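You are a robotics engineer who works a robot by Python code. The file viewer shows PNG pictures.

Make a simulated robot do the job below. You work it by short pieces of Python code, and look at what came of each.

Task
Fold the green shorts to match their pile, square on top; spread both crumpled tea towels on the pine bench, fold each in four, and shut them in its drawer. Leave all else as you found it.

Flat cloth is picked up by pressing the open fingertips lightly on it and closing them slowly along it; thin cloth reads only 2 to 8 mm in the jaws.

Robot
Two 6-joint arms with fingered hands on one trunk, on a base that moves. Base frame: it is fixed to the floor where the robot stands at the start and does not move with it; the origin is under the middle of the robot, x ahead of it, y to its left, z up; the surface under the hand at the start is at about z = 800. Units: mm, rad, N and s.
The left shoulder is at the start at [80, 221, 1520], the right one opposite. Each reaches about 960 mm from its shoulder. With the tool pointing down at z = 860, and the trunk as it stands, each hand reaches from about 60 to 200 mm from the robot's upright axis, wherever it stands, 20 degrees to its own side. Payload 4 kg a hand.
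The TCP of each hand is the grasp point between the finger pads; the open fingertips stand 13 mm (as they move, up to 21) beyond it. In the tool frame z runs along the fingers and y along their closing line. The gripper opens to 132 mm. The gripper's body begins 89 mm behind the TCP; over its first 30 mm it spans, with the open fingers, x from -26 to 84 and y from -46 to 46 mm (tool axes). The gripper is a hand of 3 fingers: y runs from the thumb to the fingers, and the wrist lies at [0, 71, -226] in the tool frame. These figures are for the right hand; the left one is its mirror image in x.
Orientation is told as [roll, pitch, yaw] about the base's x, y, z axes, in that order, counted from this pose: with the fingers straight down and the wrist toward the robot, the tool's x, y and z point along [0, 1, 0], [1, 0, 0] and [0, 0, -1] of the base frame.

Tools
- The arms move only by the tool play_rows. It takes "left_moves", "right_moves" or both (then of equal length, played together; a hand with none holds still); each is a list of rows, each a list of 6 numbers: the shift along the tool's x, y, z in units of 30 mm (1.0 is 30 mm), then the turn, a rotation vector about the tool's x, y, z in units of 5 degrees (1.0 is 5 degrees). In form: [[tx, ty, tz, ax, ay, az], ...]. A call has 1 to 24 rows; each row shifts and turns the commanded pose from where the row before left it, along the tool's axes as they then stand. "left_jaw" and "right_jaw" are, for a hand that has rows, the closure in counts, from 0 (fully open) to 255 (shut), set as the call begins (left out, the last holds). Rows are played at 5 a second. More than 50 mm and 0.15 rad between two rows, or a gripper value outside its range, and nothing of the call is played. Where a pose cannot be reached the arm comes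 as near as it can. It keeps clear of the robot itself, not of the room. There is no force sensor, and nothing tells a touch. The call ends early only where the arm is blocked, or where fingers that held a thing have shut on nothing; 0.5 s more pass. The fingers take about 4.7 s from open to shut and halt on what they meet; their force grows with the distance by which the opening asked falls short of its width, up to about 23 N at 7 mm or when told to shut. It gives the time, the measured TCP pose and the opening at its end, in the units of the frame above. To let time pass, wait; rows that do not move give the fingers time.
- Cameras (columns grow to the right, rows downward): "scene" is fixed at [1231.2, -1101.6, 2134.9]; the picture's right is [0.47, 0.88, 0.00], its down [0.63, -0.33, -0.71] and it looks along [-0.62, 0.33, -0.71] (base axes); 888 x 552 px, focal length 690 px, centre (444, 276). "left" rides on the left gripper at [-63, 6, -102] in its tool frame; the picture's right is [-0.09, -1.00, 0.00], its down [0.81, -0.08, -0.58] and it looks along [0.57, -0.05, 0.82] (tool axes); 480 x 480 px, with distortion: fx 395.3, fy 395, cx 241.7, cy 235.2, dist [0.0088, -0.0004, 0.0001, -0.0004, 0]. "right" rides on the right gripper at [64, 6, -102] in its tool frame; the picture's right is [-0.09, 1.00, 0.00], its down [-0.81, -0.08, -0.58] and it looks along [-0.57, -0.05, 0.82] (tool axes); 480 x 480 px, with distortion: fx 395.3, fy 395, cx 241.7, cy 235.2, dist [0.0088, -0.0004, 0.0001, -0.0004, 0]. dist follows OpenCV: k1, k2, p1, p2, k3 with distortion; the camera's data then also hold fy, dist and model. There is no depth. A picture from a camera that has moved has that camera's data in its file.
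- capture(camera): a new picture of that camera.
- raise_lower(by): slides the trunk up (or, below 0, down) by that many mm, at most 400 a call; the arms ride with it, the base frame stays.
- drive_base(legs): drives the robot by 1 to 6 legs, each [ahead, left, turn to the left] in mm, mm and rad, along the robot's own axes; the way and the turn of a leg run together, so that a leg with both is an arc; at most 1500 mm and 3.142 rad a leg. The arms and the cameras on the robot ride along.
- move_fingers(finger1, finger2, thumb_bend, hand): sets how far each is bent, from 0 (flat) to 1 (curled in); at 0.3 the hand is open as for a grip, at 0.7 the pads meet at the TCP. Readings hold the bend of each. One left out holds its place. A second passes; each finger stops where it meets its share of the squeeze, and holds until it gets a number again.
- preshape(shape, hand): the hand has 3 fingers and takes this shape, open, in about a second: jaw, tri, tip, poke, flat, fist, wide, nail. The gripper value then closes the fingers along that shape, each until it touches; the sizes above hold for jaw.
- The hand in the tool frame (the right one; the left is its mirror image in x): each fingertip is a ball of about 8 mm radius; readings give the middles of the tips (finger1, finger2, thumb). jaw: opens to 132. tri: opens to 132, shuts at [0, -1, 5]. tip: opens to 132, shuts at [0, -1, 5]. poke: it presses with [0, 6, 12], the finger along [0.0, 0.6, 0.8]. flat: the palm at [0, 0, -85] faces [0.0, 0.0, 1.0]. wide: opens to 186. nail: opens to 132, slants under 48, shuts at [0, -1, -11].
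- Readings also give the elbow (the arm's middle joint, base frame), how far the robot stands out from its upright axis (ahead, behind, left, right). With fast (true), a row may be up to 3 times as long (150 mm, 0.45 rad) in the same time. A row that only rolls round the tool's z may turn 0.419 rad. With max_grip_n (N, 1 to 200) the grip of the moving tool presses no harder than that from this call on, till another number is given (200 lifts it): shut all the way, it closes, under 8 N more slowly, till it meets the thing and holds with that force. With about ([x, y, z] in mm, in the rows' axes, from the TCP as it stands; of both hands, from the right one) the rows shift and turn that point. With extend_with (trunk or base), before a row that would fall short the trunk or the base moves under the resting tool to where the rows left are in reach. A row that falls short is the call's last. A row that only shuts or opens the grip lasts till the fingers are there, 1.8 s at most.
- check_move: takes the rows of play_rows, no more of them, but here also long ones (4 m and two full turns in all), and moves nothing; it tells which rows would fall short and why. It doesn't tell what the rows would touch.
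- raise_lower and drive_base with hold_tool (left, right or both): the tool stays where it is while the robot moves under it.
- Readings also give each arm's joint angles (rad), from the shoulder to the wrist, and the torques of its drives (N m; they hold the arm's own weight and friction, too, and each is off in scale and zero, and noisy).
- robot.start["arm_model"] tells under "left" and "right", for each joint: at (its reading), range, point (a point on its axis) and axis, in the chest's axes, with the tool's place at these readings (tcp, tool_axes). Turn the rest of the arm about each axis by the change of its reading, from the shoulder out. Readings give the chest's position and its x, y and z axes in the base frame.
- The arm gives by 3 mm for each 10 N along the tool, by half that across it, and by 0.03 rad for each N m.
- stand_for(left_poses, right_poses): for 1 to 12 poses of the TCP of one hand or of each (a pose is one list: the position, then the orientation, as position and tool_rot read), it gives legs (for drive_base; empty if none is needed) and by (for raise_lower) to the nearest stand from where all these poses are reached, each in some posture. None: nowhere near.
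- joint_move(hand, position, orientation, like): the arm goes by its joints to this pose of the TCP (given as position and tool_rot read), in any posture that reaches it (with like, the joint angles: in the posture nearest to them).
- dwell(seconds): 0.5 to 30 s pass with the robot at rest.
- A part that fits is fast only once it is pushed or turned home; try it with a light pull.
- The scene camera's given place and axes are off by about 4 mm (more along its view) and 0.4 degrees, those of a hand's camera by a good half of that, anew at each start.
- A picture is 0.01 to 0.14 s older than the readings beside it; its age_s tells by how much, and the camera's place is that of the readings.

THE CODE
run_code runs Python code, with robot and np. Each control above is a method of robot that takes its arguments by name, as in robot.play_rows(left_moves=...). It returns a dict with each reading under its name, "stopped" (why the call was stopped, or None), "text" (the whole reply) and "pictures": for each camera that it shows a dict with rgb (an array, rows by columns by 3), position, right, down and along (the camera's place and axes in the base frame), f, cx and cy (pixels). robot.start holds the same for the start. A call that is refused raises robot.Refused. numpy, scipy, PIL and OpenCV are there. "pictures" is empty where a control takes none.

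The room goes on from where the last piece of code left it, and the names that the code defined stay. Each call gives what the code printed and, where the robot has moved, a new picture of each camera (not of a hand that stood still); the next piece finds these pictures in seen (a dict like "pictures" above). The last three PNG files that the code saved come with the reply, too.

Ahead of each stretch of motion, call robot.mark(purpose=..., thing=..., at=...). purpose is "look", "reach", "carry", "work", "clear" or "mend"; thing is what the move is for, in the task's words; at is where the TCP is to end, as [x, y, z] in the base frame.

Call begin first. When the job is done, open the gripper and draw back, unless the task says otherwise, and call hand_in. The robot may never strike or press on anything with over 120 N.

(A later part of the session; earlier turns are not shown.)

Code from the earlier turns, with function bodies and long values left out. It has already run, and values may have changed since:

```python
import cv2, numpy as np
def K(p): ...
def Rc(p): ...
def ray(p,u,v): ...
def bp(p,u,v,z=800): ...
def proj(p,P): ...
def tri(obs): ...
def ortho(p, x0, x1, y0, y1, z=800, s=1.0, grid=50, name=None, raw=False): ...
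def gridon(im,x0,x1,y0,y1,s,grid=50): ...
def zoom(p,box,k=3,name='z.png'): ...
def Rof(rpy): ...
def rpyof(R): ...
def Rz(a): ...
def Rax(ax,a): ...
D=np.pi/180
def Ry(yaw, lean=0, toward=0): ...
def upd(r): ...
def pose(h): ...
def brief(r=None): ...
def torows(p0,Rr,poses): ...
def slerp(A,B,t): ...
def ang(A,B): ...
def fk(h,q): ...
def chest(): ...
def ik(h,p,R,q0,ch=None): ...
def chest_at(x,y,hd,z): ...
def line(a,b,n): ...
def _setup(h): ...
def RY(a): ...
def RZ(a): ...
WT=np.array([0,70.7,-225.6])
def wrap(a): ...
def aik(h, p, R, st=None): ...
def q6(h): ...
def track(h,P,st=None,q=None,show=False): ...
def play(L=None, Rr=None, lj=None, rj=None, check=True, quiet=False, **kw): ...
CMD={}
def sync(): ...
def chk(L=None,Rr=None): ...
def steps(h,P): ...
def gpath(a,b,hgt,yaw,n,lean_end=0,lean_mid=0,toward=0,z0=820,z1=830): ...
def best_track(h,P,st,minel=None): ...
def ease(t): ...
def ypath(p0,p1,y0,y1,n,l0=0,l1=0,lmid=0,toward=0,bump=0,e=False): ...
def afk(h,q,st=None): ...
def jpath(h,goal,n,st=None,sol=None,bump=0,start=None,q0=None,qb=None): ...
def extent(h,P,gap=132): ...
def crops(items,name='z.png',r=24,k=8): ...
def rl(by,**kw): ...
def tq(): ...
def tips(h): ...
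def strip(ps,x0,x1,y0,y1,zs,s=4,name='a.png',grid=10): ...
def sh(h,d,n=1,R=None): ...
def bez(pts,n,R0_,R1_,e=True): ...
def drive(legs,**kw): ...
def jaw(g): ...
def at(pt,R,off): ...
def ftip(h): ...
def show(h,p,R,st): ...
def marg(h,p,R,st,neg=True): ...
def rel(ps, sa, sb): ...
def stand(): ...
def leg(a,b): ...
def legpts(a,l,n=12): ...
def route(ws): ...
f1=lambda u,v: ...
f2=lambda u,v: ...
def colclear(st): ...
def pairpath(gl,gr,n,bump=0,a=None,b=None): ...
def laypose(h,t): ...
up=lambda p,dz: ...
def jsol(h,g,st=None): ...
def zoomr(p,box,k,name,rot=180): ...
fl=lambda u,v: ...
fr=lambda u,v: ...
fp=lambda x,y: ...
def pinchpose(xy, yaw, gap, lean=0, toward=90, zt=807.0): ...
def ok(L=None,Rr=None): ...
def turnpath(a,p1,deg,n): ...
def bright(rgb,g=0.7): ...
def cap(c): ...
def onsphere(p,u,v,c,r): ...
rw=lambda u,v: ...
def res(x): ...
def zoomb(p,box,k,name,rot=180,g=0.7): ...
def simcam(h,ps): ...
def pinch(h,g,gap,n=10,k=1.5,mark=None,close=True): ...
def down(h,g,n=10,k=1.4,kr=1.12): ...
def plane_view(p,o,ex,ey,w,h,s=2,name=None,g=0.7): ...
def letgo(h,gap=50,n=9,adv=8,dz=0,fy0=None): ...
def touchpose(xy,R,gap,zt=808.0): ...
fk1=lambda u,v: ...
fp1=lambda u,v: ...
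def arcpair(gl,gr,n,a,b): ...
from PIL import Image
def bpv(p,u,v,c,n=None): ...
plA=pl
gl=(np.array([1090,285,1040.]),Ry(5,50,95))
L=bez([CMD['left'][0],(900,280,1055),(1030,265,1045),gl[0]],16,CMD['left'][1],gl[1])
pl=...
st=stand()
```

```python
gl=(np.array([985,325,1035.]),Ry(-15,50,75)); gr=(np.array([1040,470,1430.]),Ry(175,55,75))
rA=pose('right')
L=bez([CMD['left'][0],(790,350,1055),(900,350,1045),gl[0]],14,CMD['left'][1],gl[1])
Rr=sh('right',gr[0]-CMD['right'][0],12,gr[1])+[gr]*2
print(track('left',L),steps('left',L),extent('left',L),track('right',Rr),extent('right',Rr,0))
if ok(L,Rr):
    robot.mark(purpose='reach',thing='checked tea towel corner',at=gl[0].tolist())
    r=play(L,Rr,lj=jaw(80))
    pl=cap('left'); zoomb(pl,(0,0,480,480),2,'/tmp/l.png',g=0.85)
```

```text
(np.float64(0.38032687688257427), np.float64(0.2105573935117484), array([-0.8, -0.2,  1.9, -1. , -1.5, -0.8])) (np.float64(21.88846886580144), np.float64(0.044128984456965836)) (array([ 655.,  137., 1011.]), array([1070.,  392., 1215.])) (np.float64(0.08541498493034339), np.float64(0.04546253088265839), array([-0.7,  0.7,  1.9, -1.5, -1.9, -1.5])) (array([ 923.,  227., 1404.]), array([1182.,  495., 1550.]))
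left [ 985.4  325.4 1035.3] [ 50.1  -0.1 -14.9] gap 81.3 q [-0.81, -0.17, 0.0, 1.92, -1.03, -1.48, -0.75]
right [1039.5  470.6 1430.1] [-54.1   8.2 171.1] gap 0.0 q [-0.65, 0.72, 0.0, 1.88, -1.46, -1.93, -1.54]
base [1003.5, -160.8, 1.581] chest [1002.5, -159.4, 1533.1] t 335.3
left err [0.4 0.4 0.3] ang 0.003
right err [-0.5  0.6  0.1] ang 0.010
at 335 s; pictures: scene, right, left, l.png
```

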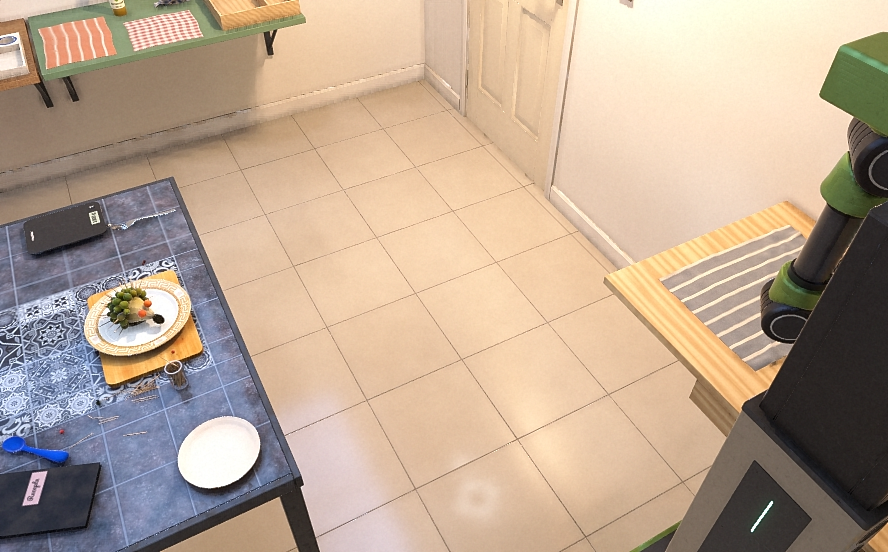

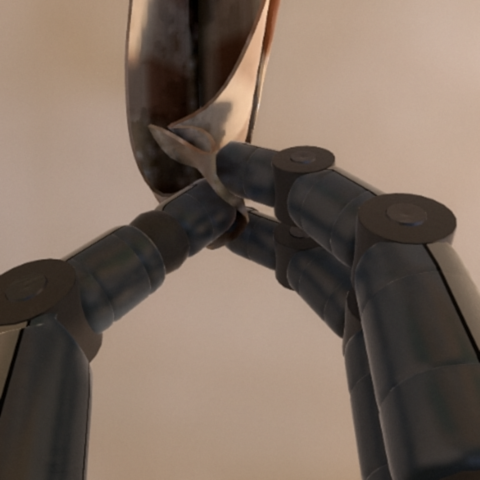

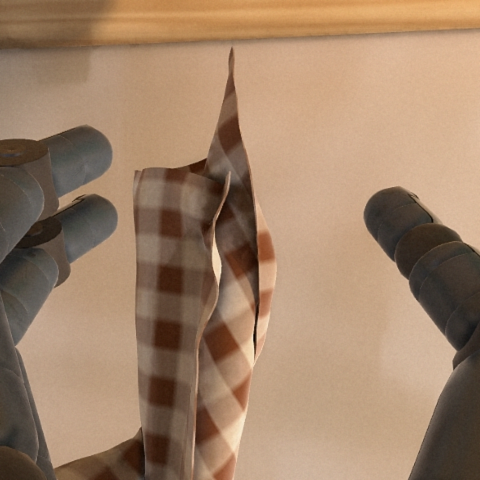

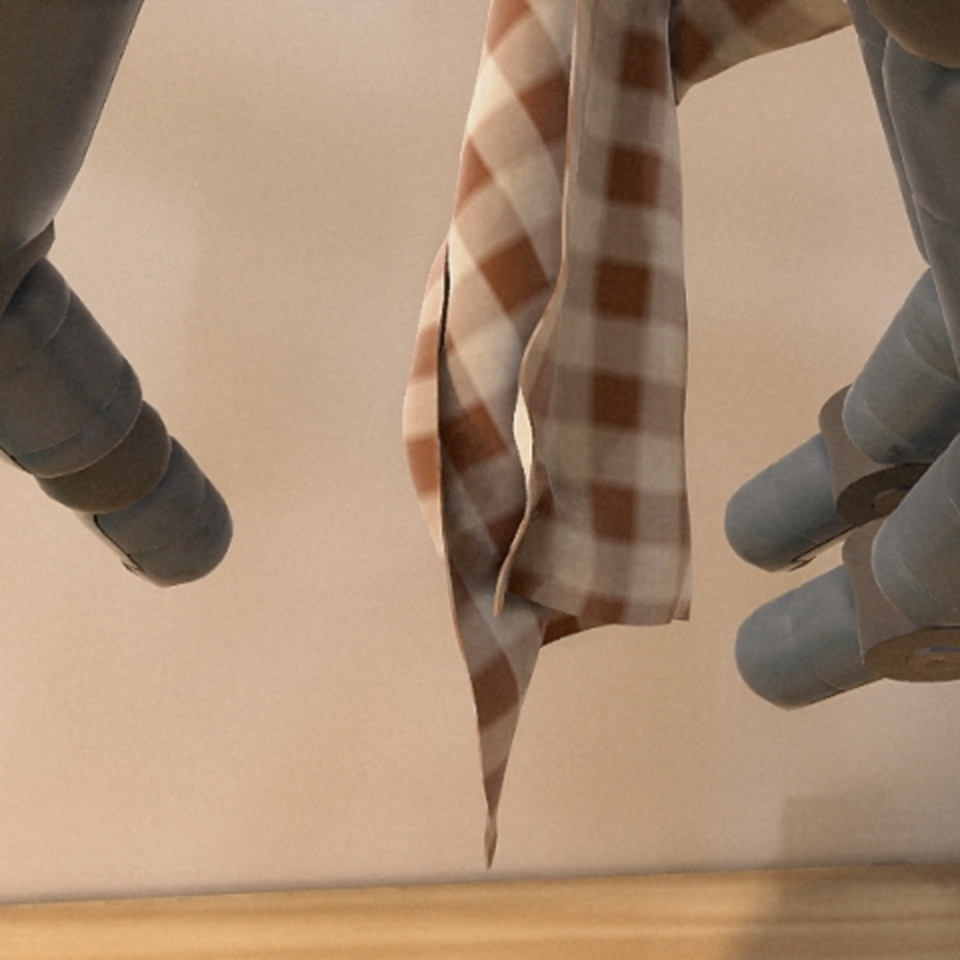

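```python
plB=pl; rB=pose('right')
def movecam(p,a,b):
    T=b[1]@a[1].T; q=dict(p); q['position']=T@(np.array(p['position'])-a[0])+b[0]
    for k in('right','down','along'): q[k]=T@np.array(p[k])
    return q
pa=movecam(plA,rA,rB); f=lambda a,b:(479.5-a/2,479.5-b/2)
print('cam',plB['position'],pa['position'])
print('A1',tri([(pa,*f(722,590)),(plB,*f(498,614))]))
print('B1',tri([(pa,*f(633,740)),(plB,*f(490,868))]))
# epipolar help: edge points seen in view A
for a,b in [(757,520),(768,460),(780,400),(795,330),(808,250)]:
    o=np.array(pa['position']); rr=ray(pa,*f(a,b))
    print((a,b),[ (np.round(o+rr*t).tolist(),np.round((479.5-proj(plB,o+rr*t)[0])*2).tolist()) for t in (450,470,490,510)])
zoomb(plB,(110,100,310,400),5,'/tmp/l2.png',g=0.7)
p2=cap('left'); print(np.abs(p2['rgb'].astype(int)-plB['rgb']).mean())
```

```text
cam [ 960.3  209.  1052.5] [ 573.7  411.6 1083.4]
A1 (array([1019.3,  444.1,  992.7]), [0.09108642836047408, 0.17935325959821424])
B1 (array([1032.2,  477.9,  889.1]), [0.29251239713726745, 0.5130938898789937])
(757, 520) [([1020.0, 434.0, 1034.0], [521.0, 485.0]), ([1040.0, 435.0, 1032.0], [583.0, 496.0]), ([1060.0, 436.0, 1030.0], [643.0, 506.0]), ([1080.0, 437.0, 1028.0], [700.0, 516.0])]
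(768, 460) [([1023.0, 434.0, 1067.0], [537.0, 375.0]), ([1043.0, 435.0, 1066.0], [600.0, 383.0]), ([1063.0, 436.0, 1065.0], [660.0, 391.0]), ([1083.0, 437.0, 1064.0], [718.0, 399.0])]
(780, 400) [([1023.0, 434.0, 1099.0], [546.0, 263.0]), ([1043.0, 435.0, 1099.0], [610.0, 269.0]), ([1063.0, 436.0, 1100.0], [671.0, 275.0]), ([1083.0, 437.0, 1101.0], [731.0, 280.0])]
(795, 330) [([1020.0, 434.0, 1135.0], [548.0, 131.0]), ([1040.0, 435.0, 1137.0], [613.0, 134.0]), ([1060.0, 436.0, 1140.0], [676.0, 136.0]), ([1080.0, 437.0, 1142.0], [737.0, 139.0])]
(808, 250) [([1014.0, 435.0, 1174.0], [536.0, -17.0]), ([1033.0, 436.0, 1178.0], [603.0, -18.0]), ([1053.0, 437.0, 1182.0], [666.0, -18.0]), ([1072.0, 438.0, 1186.0], [728.0, -19.0])]
18.782654803240742
at 336 s; pictures: l2.png
```

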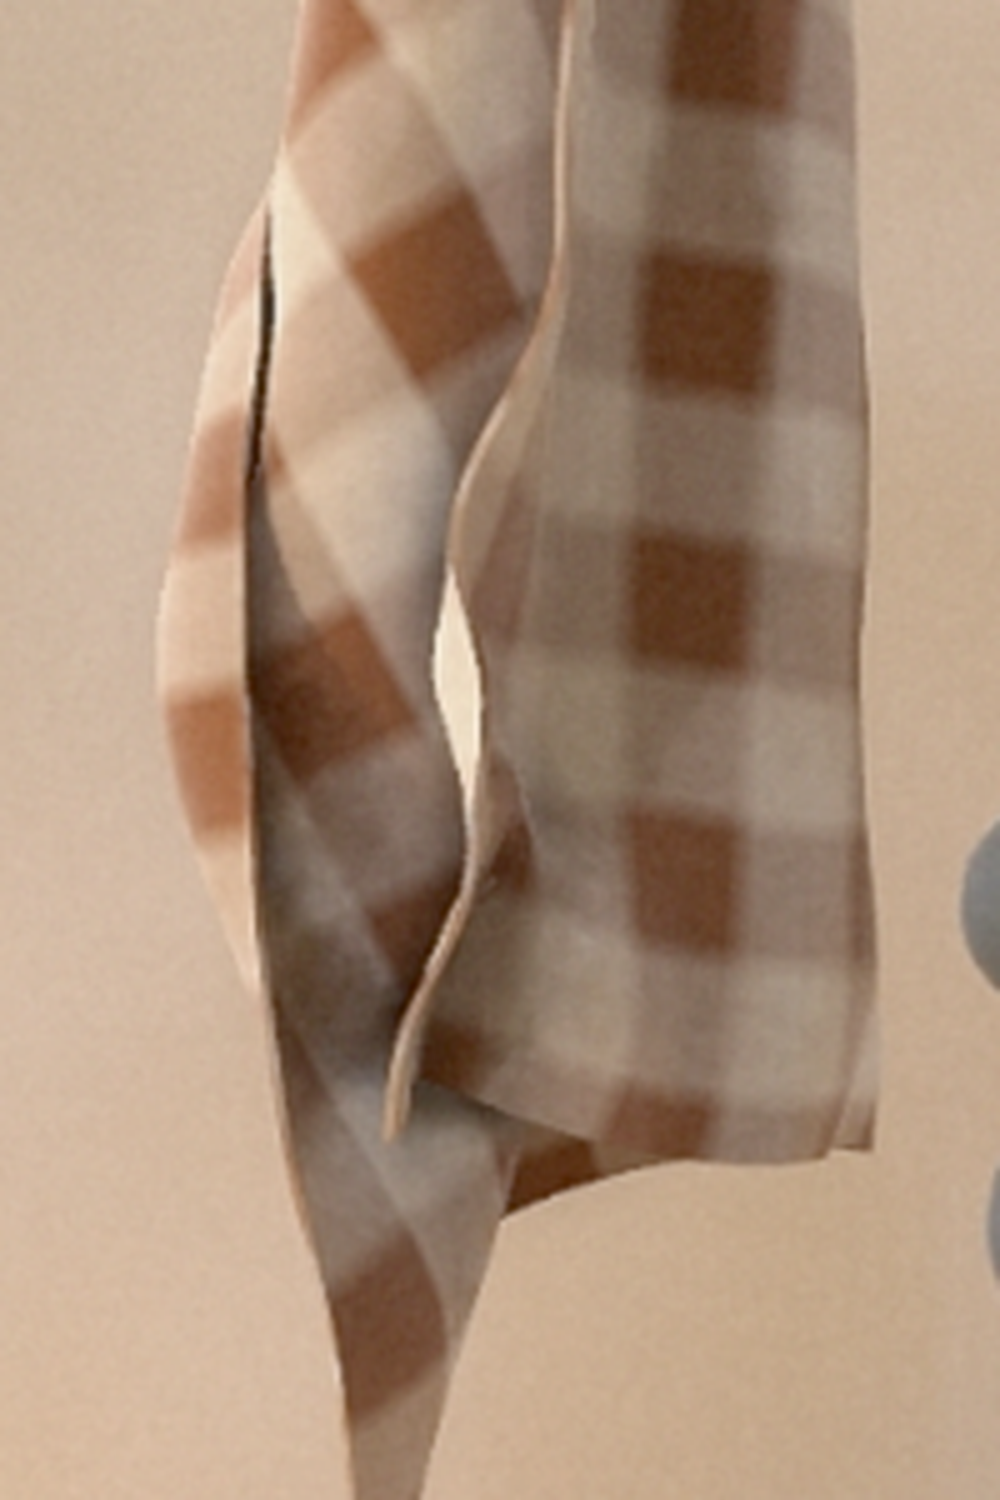

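```python
Rg=Ry(-14,58,76); ap=np.array([np.cos(76*D),np.sin(76*D),0])
G=at((1036.5,452,1019),Rg,(0,0,4.7)); pre=(G[0]-ap*48+[0,0,4],Rg)
L=bez([CMD['left'][0],pre[0]-ap*40,pre[0]],8,CMD['left'][1],Rg)
print(track('left',L),steps('left',L),show('left',*G,stand()))
if ok(L):
    robot.mark(purpose='reach',thing='checked tea towel corner',at=G[0].tolist())
    r=play(L,lj=jaw(30))
    pl=cap('left'); zoomb(pl,(80,40,400,360),3,'/tmp/l.png',g=0.7); print(tips('left'))
```

```text
(np.float64(0.5394138261948391), np.float64(0.04505110787701683), array([-0.8,  0. ,  1.6, -1.1, -1.3, -0.6])) (np.float64(13.785098016647403), np.float64(0.017588897969180853)) [([-0.7, 0.1, 1.5, -1.1, -1.3, -0.6], 0.73), ([-0.7, 0.1, 1.5, 2.0, 1.3, 2.6], 0.42)]
left [1024.3  402.2 1025.4] [ 57.9   0.1 -14. ] gap 28.9 q [-0.77, 0.01, 0.0, 1.63, -1.12, -1.35, -0.57]
right [1039.7  470.6 1430. ] [-54.1   8.2 171.1] gap 0.0 q [-0.65, 0.72, 0.0, 1.88, -1.46, -1.93, -1.54]
base [1003.5, -160.8, 1.581] chest [1002.6, -159.0, 1533.1] t 337.7
left err [ 0.4  0.6 -0.1] ang 0.003
[[1046.9  394.6 1013.2]
 [1048.5  408.4 1032.9]
 [1001.2  411.8 1023.6]]
at 338 s; pictures: scene, left, l.png
```

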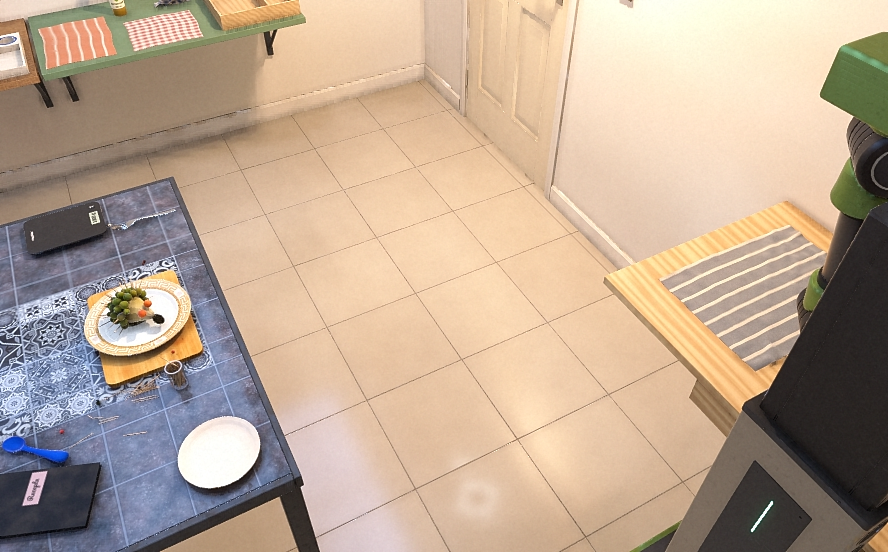

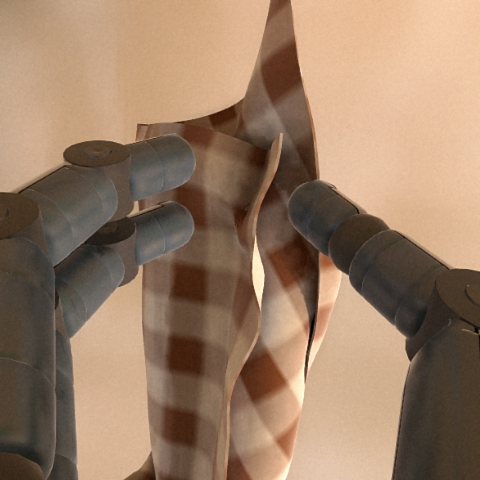

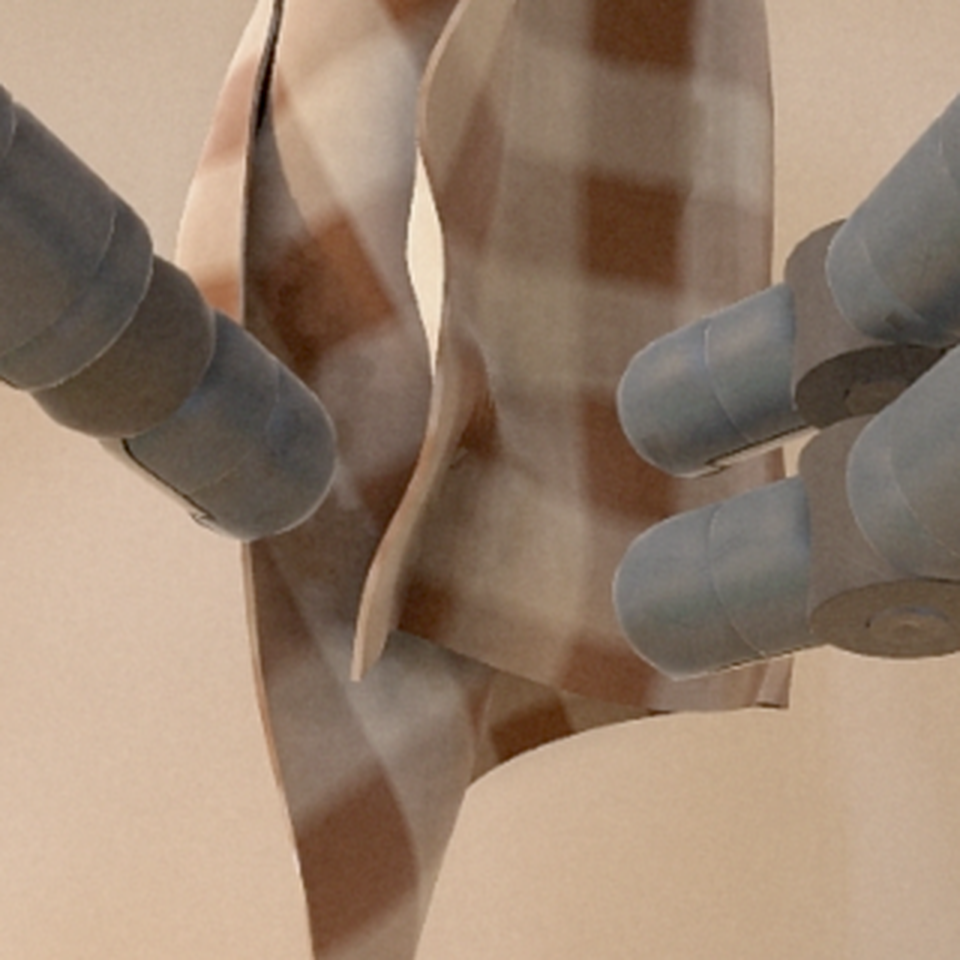

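```python
plC=pl
print(tri([(pa,*f(722,590)),(plB,*f(498,614)),(plC,281,133)]))
T=np.array([[12,22,5],[-12,22,5],[0,-23,4.3]])@G[1].T+G[0]
print(T, proj(plC,T))
for u,v in [(268,180),(257,215),(254,245),(262,310)]:
    o=np.array(plC['position']); rr=ray(plC,u,v); t=(437-o[1])/rr[1]; print((u,v),o+rr*t)
for u,v in [(317,180),(319,230)]:
    o=np.array(plC['position']); rr=ray(plC,u,v); t=(450-o[1])/rr[1]; print('strip',(u,v),o+rr*t)
```

```text
(array([1018.9,  444. ,  992.5]), [0.39239046036302405, 0.5921924241056039, 1.8779182299079313])
[[1059.4  453.1 1029. ]
 [1056.4  440.8 1008.7]
 [1014.1  457.2 1019.2]] [[184.9 217.7]
 [185.5 168.9]
 [288.7 203.4]]
(268, 180) [1021.3  437.  1011.5]
(257, 215) [1024.5  437.  1025.4]
(254, 245) [1024.7  437.  1037.2]
(262, 310) [1019.5  437.  1062.4]
strip (317, 180) [1002.8  450.  1009.1]
strip (319, 230) [1000.2  450.  1029.5]
at 338 s; pictures: none, as the robot has not moved
```

```python
G=(G[0]+ap*3+[1,0,0],G[1])
L=sh('left',G[0]-CMD['left'][0],5)
r=play(L,quiet=True)
r=play([G]*2,lj=255)
pl=cap('left'); zoomb(pl,(80,40,400,360),3,'/tmp/l.png',g=0.7); print(tips('left'))
```

```text
left [1037.7  451.3 1021.5] [ 58.   0. -14.] gap 0.0 q [-0.71, 0.14, 0.0, 1.47, -1.12, -1.28, -0.56]
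right [1039.8  470.6 1429.9] [-54.1   8.2 171.1] gap 0.0 q [-0.65, 0.72, 0.0, 1.88, -1.46, -1.93, -1.54]
base [1003.5, -160.8, 1.581] chest [1002.7, -158.7, 1533.1] t 341.6
left err [0.4 0.3 0. ] ang 0.000
[[1043.5  449.7 1007.8]
 [1047.3  461.1 1028.1]
 [1033.1  456.7 1018.5]]
at 342 s; pictures: scene, left, l.png
```

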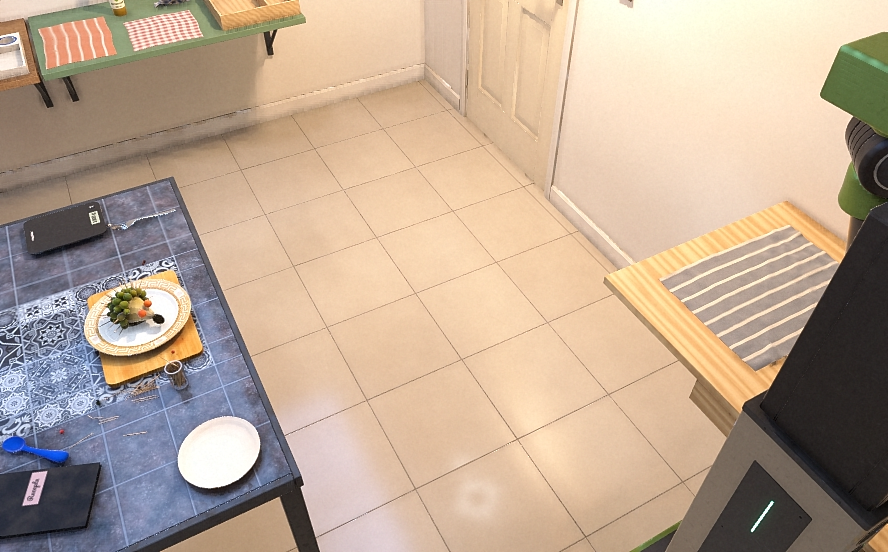

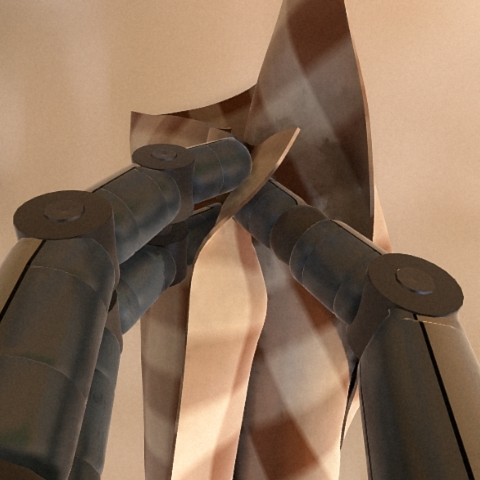

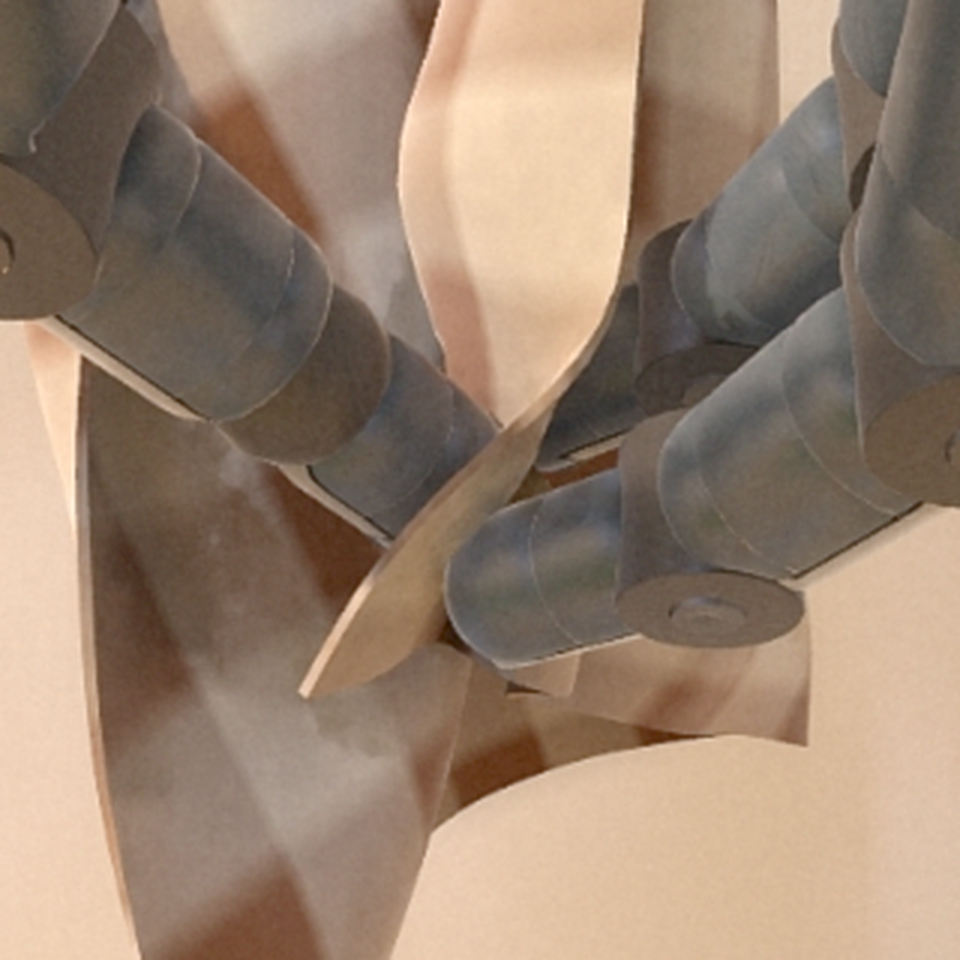

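```python
from scipy.interpolate import PchipInterpolator as PC
a,b=CMD['left'],CMD['right']; RL=Ry(-45,45,90); RR=Ry(215,45,90)
S=[0,.33,.66,1]
mid=PC(S,[(a[0]+b[0])/2,(1040,440,1255),(1036,455,1245),(1032,500,1190)])
d0=a[0]-b[0]; el0=np.degrees(np.arctan2(d0[2],np.hypot(*d0[:2])))
el=PC(S,[el0,-60,-30,0]); az=PC(S,[-98,-135,-162,-180]); ln=PC(S,[np.linalg.norm(d0),402,402,408])
L=[];Rr=[];n=20
for i in range(1,n+1):
    s=ease(i/n); e,z=el(s)*D,az(s)*D; d=ln(s)*np.array([np.cos(e)*np.cos(z),np.cos(e)*np.sin(z),np.sin(e)])
    L.append((mid(s)+d/2,slerp(a[1],RL,i/n))); Rr.append((mid(s)-d/2,slerp(b[1],RR,i/n)))
print(track('left',L),track('right',Rr),steps('left',L),steps('right',Rr),extent('left',L,0),extent('right',Rr,0))
if ok(L,Rr):
    robot.mark(purpose='work',thing='checked tea towel (open it out)',at=L[-1][0].tolist())
    r=play(L,Rr)
    pl=cap('left'); pr=cap('right')
    Image.fromarray(np.hstack([bright(pl['rgb'],.8)[::-1,::-1],bright(pr['rgb'],.8)[::-1,::-1]])).resize((1440,720),Image.LANCZOS).save('/tmp/lr.png')
```

```text
(np.float64(0.42114688214075313), np.float64(0.10120992252686367), array([-0.3,  0.1,  2. , -0.9, -1. , -1.9])) (np.float64(0.10548893194234221), np.float64(0.06324712159157686), array([-0.1,  0.1,  2. , -0.8, -1.1, -1.8])) (np.float64(25.1266769064517), np.float64(0.03477819629320423)) (np.float64(25.016101608496665), np.float64(0.03298191724198838)) (array([ 750.,  168., 1002.]), array([1108.,  517., 1314.])) (array([ 928.,  305., 1163.]), array([1306.,  537., 1561.]))
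left hand would fall short: row 7 (row 7: the arm would meet the other arm; short by 16.0 mm and 0.017 rad; another posture of the arm reaches the last pose; with extend_with the robot looks for a place from which the rows are in
at 342 s; pictures: scene
```

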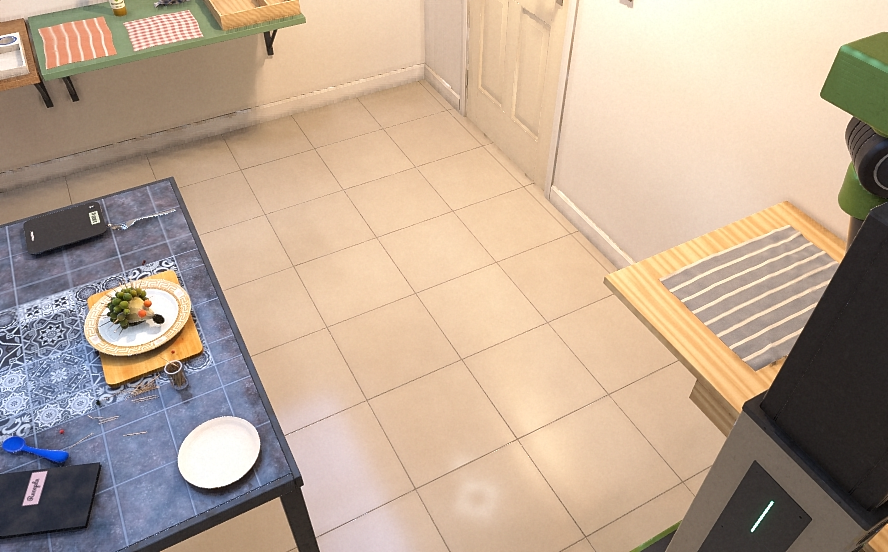

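```python
brief()
a,b=CMD['left'],CMD['right']
def mk(mids,azs,n=20):
    mid=PC(S,[(a[0]+b[0])/2]+mids); az=PC(S,azs); L=[];Rr=[]
    for i in range(1,n+1):
        s=ease(i/n); e,z=el(s)*D,az(s)*D; d=ln(s)*np.array([np.cos(e)*np.cos(z),np.cos(e)*np.sin(z),np.sin(e)])
        L.append((mid(s)+d/2,slerp(a[1],RL,i/n))); Rr.append((mid(s)-d/2,slerp(b[1],RR,i/n)))
    return L,Rr
for mids,azs in [([(1050,455,1240),(1040,465,1240),(1032,500,1190)],[-105,-145,-165,-180]),([(1065,455,1235),(1045,465,1235),(1032,500,1190)],[-115,-152,-168,-180])]:
    L,Rr=mk(mids,azs)
    print(track('left',L),track('right',Rr),steps('left',L),steps('right',Rr),extent('left',L,0),extent('right',Rr,0))
    good=ok(L,Rr)
    if good: break
if good:
    robot.mark(purpose='work',thing='checked tea towel (open it out)',at=L[-1][0].tolist())
    r=play(L,Rr)
    pl=cap('left'); pr=cap('right')
    Image.fromarray(np.hstack([bright(pl['rgb'],.8)[::-1,::-1],bright(pr['rgb'],.8)[::-1,::-1]])).resize((1440,720),Image.LANCZOS).save('/tmp/lr.png')
```

```text
left [1037.7  451.3 1021.5] [ 58.   0. -14.] gap 0.0 q [-0.71, 0.14, 0.0, 1.47, -1.12, -1.28, -0.56]
right [1039.8  470.6 1429.9] [-54.1   8.2 171.1] gap 0.0 q [-0.65, 0.72, 0.0, 1.88, -1.46, -1.93, -1.54]
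base [1003.5, -160.8, 1.581] chest [1002.7, -158.7, 1533.1] t 341.6
(np.float64(0.4681043453946496), np.float64(0.10401164446569999), array([-0.3,  0.1,  2. , -0.9, -1. , -1.9])) (np.float64(0.10982006759568952), np.float64(0.06144816740291659), array([-0.1,  0.1,  2. , -0.8, -1.1, -1.8])) (np.float64(25.0973533559028), np.float64(0.03477819629320423)) (np.float64(23.688915875582307), np.float64(0.03298191724198838)) (array([ 750.,  197., 1000.]), array([1107.,  517., 1314.])) (array([ 932.,  307., 1163.]), array([1307.,  536., 1551.]))
left [ 829.8  500.6 1189.5] [ 35.1  29.9 -35.5] gap 0.0 q [-0.26, 0.14, 0.0, 1.99, -0.85, -1.04, -1.89]
right [1235.2  499.7 1189.9] [ -39.3   23.8 -153.4] gap 0.0 q [-0.1, 0.13, 0.0, 2.03, -0.76, -1.09, -1.85]
base [1003.5, -160.8, 1.581] chest [1003.5, -158.8, 1533.1] t 346.7
left err [ 1.8  0.6 -0.5] ang 0.004
right err [-0.8 -0.3 -0.1] ang 0.005
at 347 s; pictures: scene, right, left, lr.png
```

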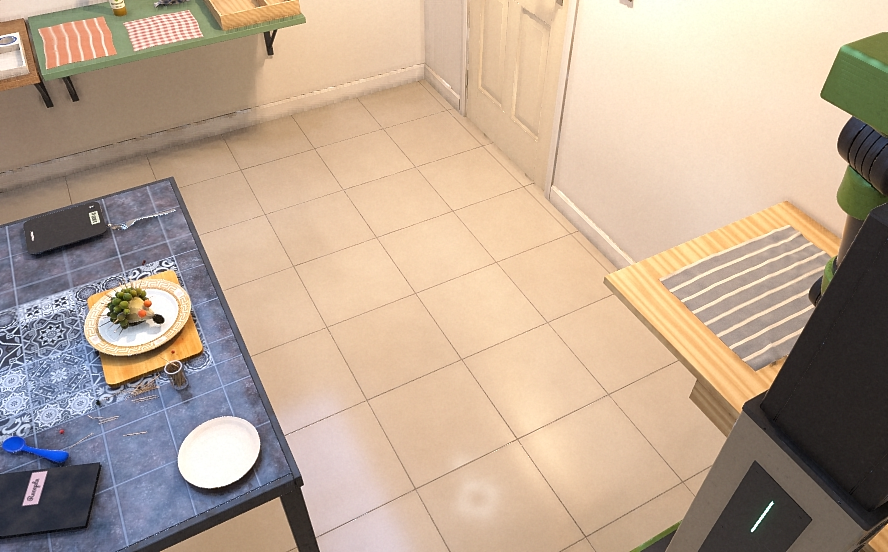

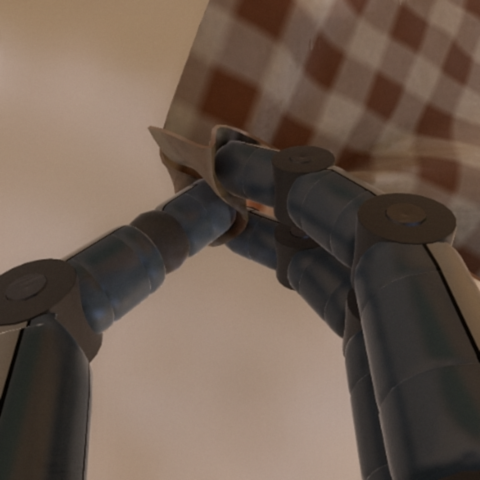

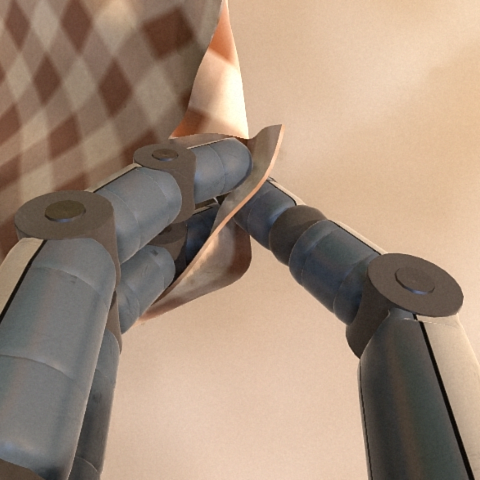

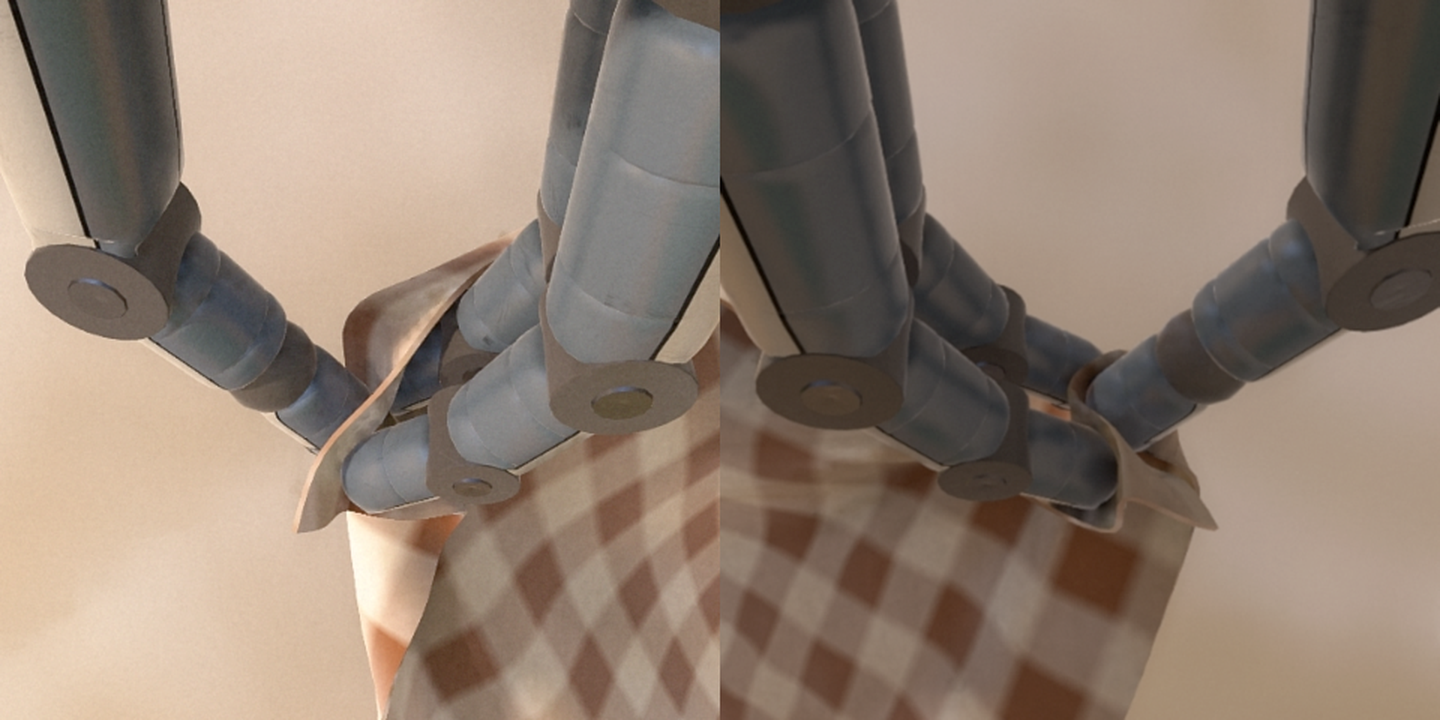

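```python
st=stand(); st2=(st[0],st[1]-190,st[2],st[3])
a=(np.array([833,510,1150.]),RL); b=(np.array([1232,510,1150.]),RR)
RL2=Ry(-45,40,90); RR2=Ry(215,40,90)
def laypath(a,b,ga,gb,n=20,ctrl=None):
    L=[];Rr=[]
    for i in range(1,n+1):
        t=i/n; s=0.45*t+0.55*(0.5-0.5*np.cos(np.pi*t)); sz=s if ctrl is None else ctrl(s)
        w=np.array([s,s,sz])
        L.append((a[0]+(ga[0]-a[0])*w,slerp(a[1],ga[1],t))); Rr.append((b[0]+(gb[0]-b[0])*w,slerp(b[1],gb[1],t)))
    return L,Rr
ga=(np.array([831,100,822.]),RL2); gb=(np.array([1234,100,822.]),RR2)
L,Rr=laypath(a,b,ga,gb,22,lambda s:1-(1-s)**1.3)
print(show('left',*a,st2),show('right',*b,st2),show('left',*ga,st2),show('right',*gb,st2))
print(extent('left',L,0),extent('right',Rr,0))
robot.mark(purpose='work',thing='checked tea towel (spread on the bench)',at=ga[0].tolist())
r=play(sh('left',a[0]-CMD['left'][0],4),sh('right',b[0]-CMD['right'][0],4),quiet=True)
r=drive([[-190,0,0]],hold_tool='both')
print(CMD['left'][0],CMD['right'][0])
L,Rr=laypath(CMD['left'],CMD['right'],ga,gb,22,lambda s:1-(1-s)**1.3)
print(track('left',L),track('right',Rr),steps('left',L))
if ok(L,Rr):
    r=play(L,Rr)
    pl=cap('left'); pr=cap('right')
    Image.fromarray(np.hstack([bright(pl['rgb'],.8)[::-1,::-1],bright(pr['rgb'],.8)[::-1,::-1]])).resize((1440,720),Image.LANCZOS).save('/tmp/lr.png')
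```

```text
[([-0.2, 0.6, 1.1, -1.0, -0.8, -1.5], 0.69), ([-0.2, 0.6, 1.1, 2.1, 0.8, 1.6], 0.69)] [([-0.1, 0.6, 1.1, -0.9, -0.8, -1.5], 0.76), ([-0.1, 0.6, 1.1, 2.2, 0.8, 1.6], 0.67)] [([-0.5, -0.3, 1.3, -1.6, -0.9, -0.7], 0.88), ([-0.5, -0.3, 1.3, 1.6, 0.9, 2.5], 0.52)] [([-0.2, -0.3, 1.4, -1.6, -0.8, -0.6], 0.83), ([-0.2, -0.3, 1.4, 1.6, 0.8, 2.5], 0.48)]
(array([753., -84., 796.]), array([ 893.,  518., 1265.])) (array([1162.,  -76.,  796.]), array([1304.,  516., 1272.]))
left [ 832.7  513.3 1149.9] [ 35.3  29.9 -35.3] gap 0.0 q [-0.18, 0.63, 0.0, 1.12, -1.03, -0.76, -1.56]
right [1230.9  513.1 1149.4] [ -39.2   23.8 -153.5] gap 0.0 q [-0.08, 0.62, 0.0, 1.16, -0.94, -0.82, -1.52]
base [1002.8, -351.5, 1.58] chest [1005.6, -344.6, 1533.1] t 354.0
[ 832.7  513.3 1149.9] [1230.9  513.1 1149.4]
(np.float64(0.7495548804893485), np.float64(0.07278620705036043), array([-0.5, -0.3,  1.3, -1.6, -0.9, -0.7])) (np.float64(0.8174088956473008), np.float64(0.07336238587663246), array([-0.2, -0.3,  1.4, -1.6, -0.8, -0.6])) (np.float64(32.3667536863629), np.float64(0.0039422136898648276))
left [831.4  98.9 823.1] [ 30.8  27.  -37.2] gap 0.0 q [-0.49, -0.28, 0.0, 1.35, -1.57, -0.92, -0.66]
right [1234.5   98.8  822.2] [ -34.8   22.  -152. ] gap 0.0 q [-0.24, -0.33, 0.0, 1.4, -1.57, -0.78, -0.6]
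base [1002.8, -351.4, 1.58] chest [1005.5, -349.8, 1533.1] t 359.3
left err [ 0.4 -1.1  1.1] ang 0.004
right err [ 0.5 -1.2  0.2] ang 0.008
at 359 s; pictures: scene, right, left, lr.png
```

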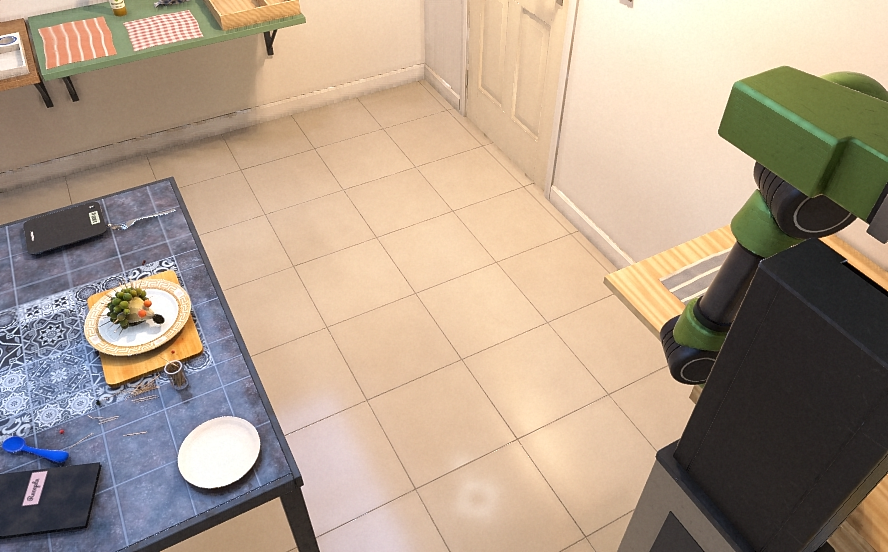

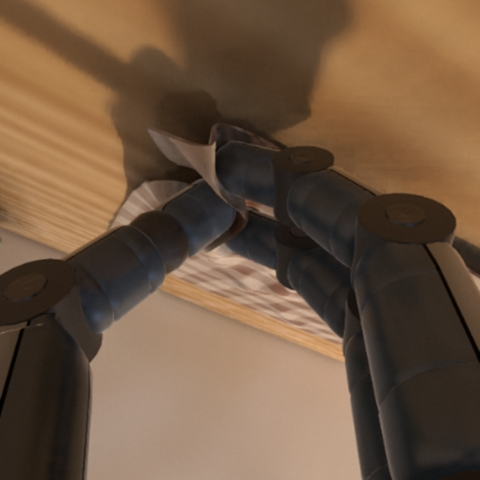

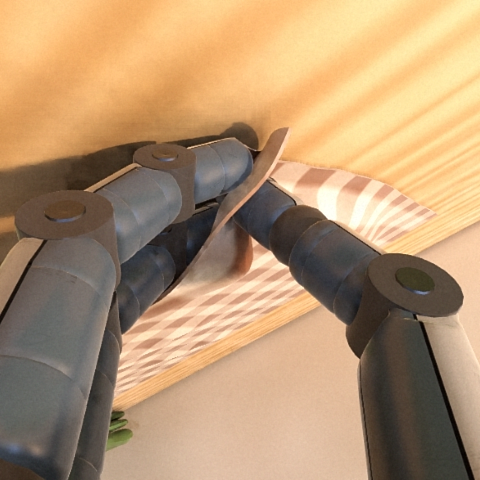

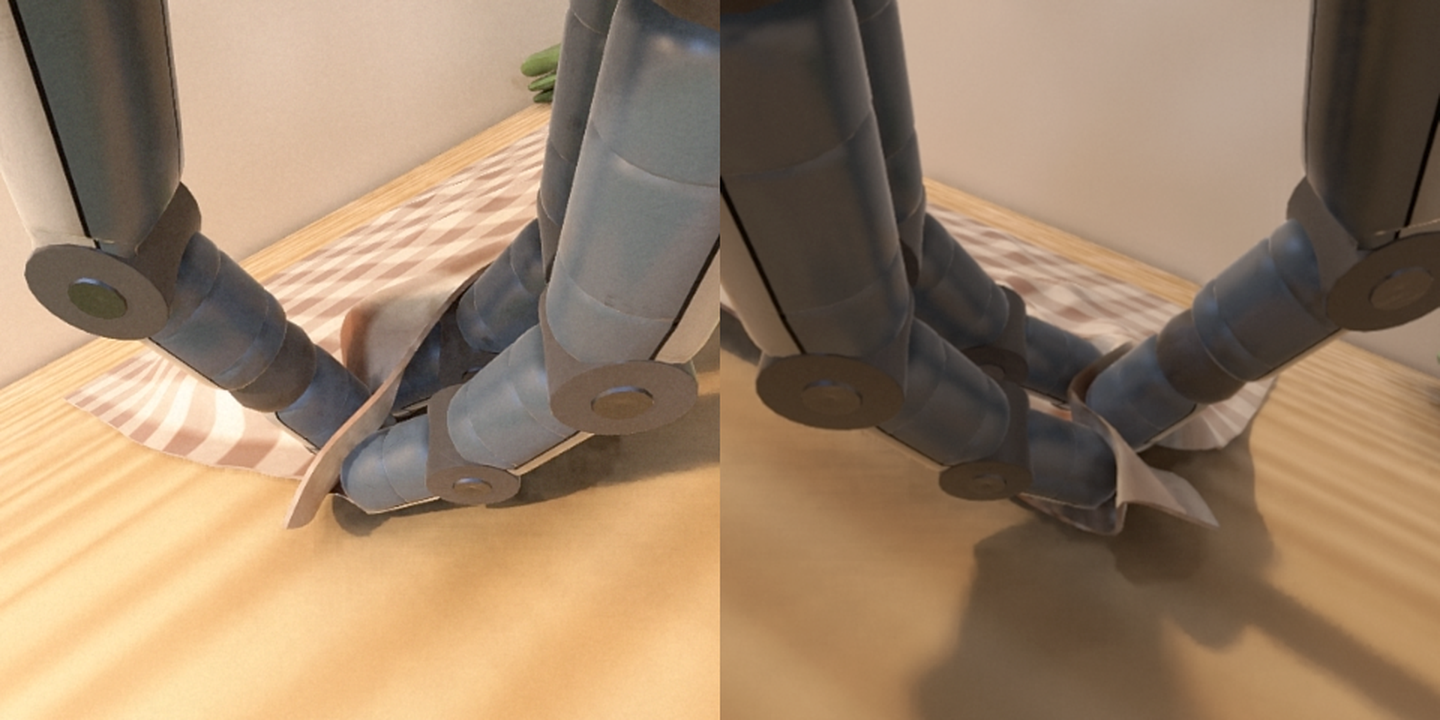

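```python
def sol(h,p,R,st):
    so=[o for o in aik(h,p,R,st) if o[0][4]<0 and abs(o[0][0])<1.9]
    return max(so,key=lambda o:o[1]) if so else None
def chain(h,ps,st):
    o=sol(h,*ps,st); s=1 if h=='left' else -1; C=RZ(st[2]*D); shd=np.array([st[0],st[1],st[3]])+C@np.array([80,221*s,0])
    w=ps[0]+ps[1]@WT; cam=ps[0]+ps[1]@np.array([-s*60,6,-110]); pal=ps[0]+ps[1]@np.array([0,0,-130])
    pts=np.vstack([np.linspace(a,b,7) for a,b in((shd,o[2]),(o[2],w),(w,pal),(pal,cam))]); return pts,o[1]
def pairq(l,r,st):
    try: A,m1=chain('left',l,st); B,m2=chain('right',r,st)
    except TypeError: return -9,-9,0
    return m1,m2,np.linalg.norm(A[:,None]-B[None],axis=2).min()
key=[((np.array([1032,395,812.]),Ry(0)),(np.array([1032,105,812.]),Ry(180))),
     ((np.array([1130,375,1070.]),Ry(0,35,0)),(np.array([1130,85,1070.]),Ry(180,35,0))),
     ((np.array([850,345,825.]),Ry(0,40,0)),(np.array([850,55,825.]),Ry(180,40,0)))]
res=[]
for hd in range(10,65,10):
  for x in range(520,900,40):
    for y in range(-300,-140,20):
      if colclear((x,y,hd))<55: continue
      for cz in(1330,1380,1430,1480):
        q=[pairq(l,r,(x,y,hd,cz)) for l,r in key]; m=min(min(a[:2]) for a in q); d=min(a[2] for a in q)
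        res.append((min(m,0.35)+min(d,200)/300,x,y,hd,cz,round(m,2),round(d)))
res.sort(reverse=True)
for x in res[:15]: print(np.round(x,2).tolist())
```

```text
[0.17, 680.0, -200.0, 40.0, 1430.0, -0.19, 106.0]
[0.14, 680.0, -240.0, 20.0, 1480.0, -0.12, 75.0]
[0.13, 760.0, -220.0, 40.0, 1480.0, -0.11, 72.0]
[0.13, 720.0, -240.0, 40.0, 1430.0, -0.15, 83.0]
[0.12, 800.0, -200.0, 50.0, 1480.0, -0.12, 72.0]
[0.12, 720.0, -220.0, 30.0, 1480.0, -0.12, 73.0]
[0.11, 840.0, -180.0, 60.0, 1480.0, -0.12, 70.0]
[0.11, 720.0, -240.0, 30.0, 1480.0, -0.14, 74.0]
[0.11, 640.0, -220.0, 30.0, 1430.0, -0.24, 105.0]
[0.11, 720.0, -220.0, 40.0, 1430.0, -0.18, 86.0]
[0.11, 680.0, -240.0, 30.0, 1430.0, -0.16, 82.0]
[0.1, 680.0, -220.0, 30.0, 1480.0, -0.26, 108.0]
[0.1, 640.0, -240.0, 20.0, 1430.0, -0.17, 80.0]
[0.09, 840.0, -160.0, 60.0, 1480.0, -0.14, 71.0]
[0.09, 680.0, -220.0, 30.0, 1430.0, -0.19, 85.0]
at 359 s; pictures: none, as the robot has not moved
```

```python
def search(l,r,hds,xs,ys,czs,top=4):
    res=[]
    for hd in hds:
      for x in xs:
        for y in ys:
          if colclear((x,y,hd))<55: continue
          for cz in czs:
            q=[pairq(a,b,(x,y,hd,cz)) for a,b in zip(l,r)]; m=min(min(a[:2]) for a in q); d=min(a[2] for a in q)
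            res.append((min(m,0.3)+min(d,190)/300,x,y,hd,cz,round(m,2),round(d)))
    res.sort(reverse=True)
    for x in res[:top]: print('  ',np.round(x,2).tolist())
for yl,yr in[(0,180),(180,180),(0,0),(180,0)]:
    print(yl,yr)
    search([(np.array([1032,395,812.]),Ry(yl))],[(np.array([1032,105,812.]),Ry(yr))],range(10,75,10),range(560,1000,40),range(-280,-140,30),(1330,1400,1470))
```

```text
0 180
   [0.74, 800.0, -220.0, 40.0, 1470.0, 0.21, 159.0]
   [0.74, 840.0, -160.0, 60.0, 1470.0, 0.14, 178.0]
   [0.72, 760.0, -220.0, 30.0, 1470.0, 0.2, 155.0]
   [0.72, 880.0, -190.0, 60.0, 1470.0, 0.2, 156.0]
180 180
   [0.93, 800.0, -160.0, 70.0, 1470.0, 0.32, 203.0]
   [0.93, 800.0, -160.0, 60.0, 1470.0, 0.33, 195.0]
   [0.93, 800.0, -190.0, 60.0, 1470.0, 0.34, 190.0]
   [0.93, 760.0, -160.0, 60.0, 1470.0, 0.42, 211.0]
0 0
   [0.86, 960.0, -280.0, 50.0, 1470.0, 0.3, 168.0]
   [0.85, 920.0, -280.0, 40.0, 1470.0, 0.29, 167.0]
   [0.84, 920.0, -250.0, 50.0, 1470.0, 0.27, 170.0]
   [0.84, 840.0, -280.0, 30.0, 1470.0, 0.27, 170.0]
180 0
   [0.93, 960.0, -160.0, 70.0, 1470.0, 0.7, 223.0]
   [0.93, 960.0, -160.0, 70.0, 1400.0, 0.54, 201.0]
   [0.93, 960.0, -190.0, 70.0, 1470.0, 0.67, 224.0]
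   [0.93, 960.0, -190.0, 70.0, 1400.0, 0.51, 199.0]
at 359 s; pictures: none, as the robot has not moved
```

```python
for nm,l,r in [('lay to -x',[(np.array([1032,395,812.]),Ry(180)),(np.array([1130,385,1065.]),Ry(180,25,30)),(np.array([860,375,825.]),Ry(180,35,0))],
                     [(np.array([1032,105,812.]),Ry(0)),(np.array([1130,95,1065.]),Ry(0,25,30)),(np.array([860,85,825.]),Ry(0,35,0))]),
               ('lay to +x',[(np.array([1032,395,812.]),Ry(180)),(np.array([880,385,1065.]),Ry(180,25,150)),(np.array([1150,375,825.]),Ry(180,35,180))],
                     [(np.array([1032,105,812.]),Ry(0)),(np.array([880,95,1065.]),Ry(0,25,150)),(np.array([1150,85,825.]),Ry(0,35,180))])]:
    print(nm); search(l,r,(60,70,80,90),range(840,1040,40),range(-260,-140,25),(1440,1490,1533,1580),top=6)
    for st in[(1003,-170,90,1533),(1003,-170,90,1480),(960,-180,80,1533)]:
        print(st,[np.round(pairq(a,b,st),2).tolist() for a,b in zip(l,r)])
```

```text
lay to -x
   [0.75, 880.0, -160.0, 60.0, 1580.0, 0.12, 189.0]
   [0.71, 840.0, -160.0, 60.0, 1580.0, 0.07, 196.0]
   [0.67, 880.0, -185.0, 70.0, 1533.0, 0.15, 155.0]
   [0.66, 840.0, -160.0, 70.0, 1533.0, 0.12, 162.0]
   [0.66, 920.0, -185.0, 70.0, 1533.0, 0.17, 146.0]
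   [0.65, 880.0, -235.0, 60.0, 1533.0, 0.1, 165.0]
(1003, -170, 90, 1533) [[0.05, 0.81, 230.95], [0.78, 0.05, 193.83], [-0.18, 0.25, 190.03]]
(1003, -170, 90, 1480) [[0.41, 0.74, 230.95], [0.69, -0.07, 190.5], [0.22, 0.25, 107.81]]
(960, -180, 80, 1533) [[0.16, 0.85, 230.95], [0.83, 0.1, 204.61], [0.02, 0.38, 179.18]]
lay to +x
   [0.34, 960.0, -185.0, 60.0, 1490.0, 0.07, 82.0]
   [0.31, 1000.0, -160.0, 70.0, 1490.0, 0.06, 75.0]
   [0.3, 920.0, -185.0, 60.0, 1440.0, -0.05, 105.0]
   [0.3, 920.0, -210.0, 60.0, 1440.0, -0.03, 100.0]
   [0.28, 880.0, -160.0, 60.0, 1440.0, -0.14, 127.0]
   [0.27, 960.0, -185.0, 70.0, 1440.0, -0.04, 94.0]
(1003, -170, 90, 1533) [[0.05, 0.81, 230.95], [0.25, 0.31, 95.81], [-0.8, 0.09, 230.95]]
(1003, -170, 90, 1480) [[0.41, 0.74, 230.95], [0.11, 0.18, 85.03], [-0.5, 0.01, 230.95]]
(960, -180, 80, 1533) [[0.16, 0.85, 230.95], [0.25, 0.33, 109.02], [-0.8, 0.07, 230.95]]
at 359 s; pictures: none, as the robot has not moved
```

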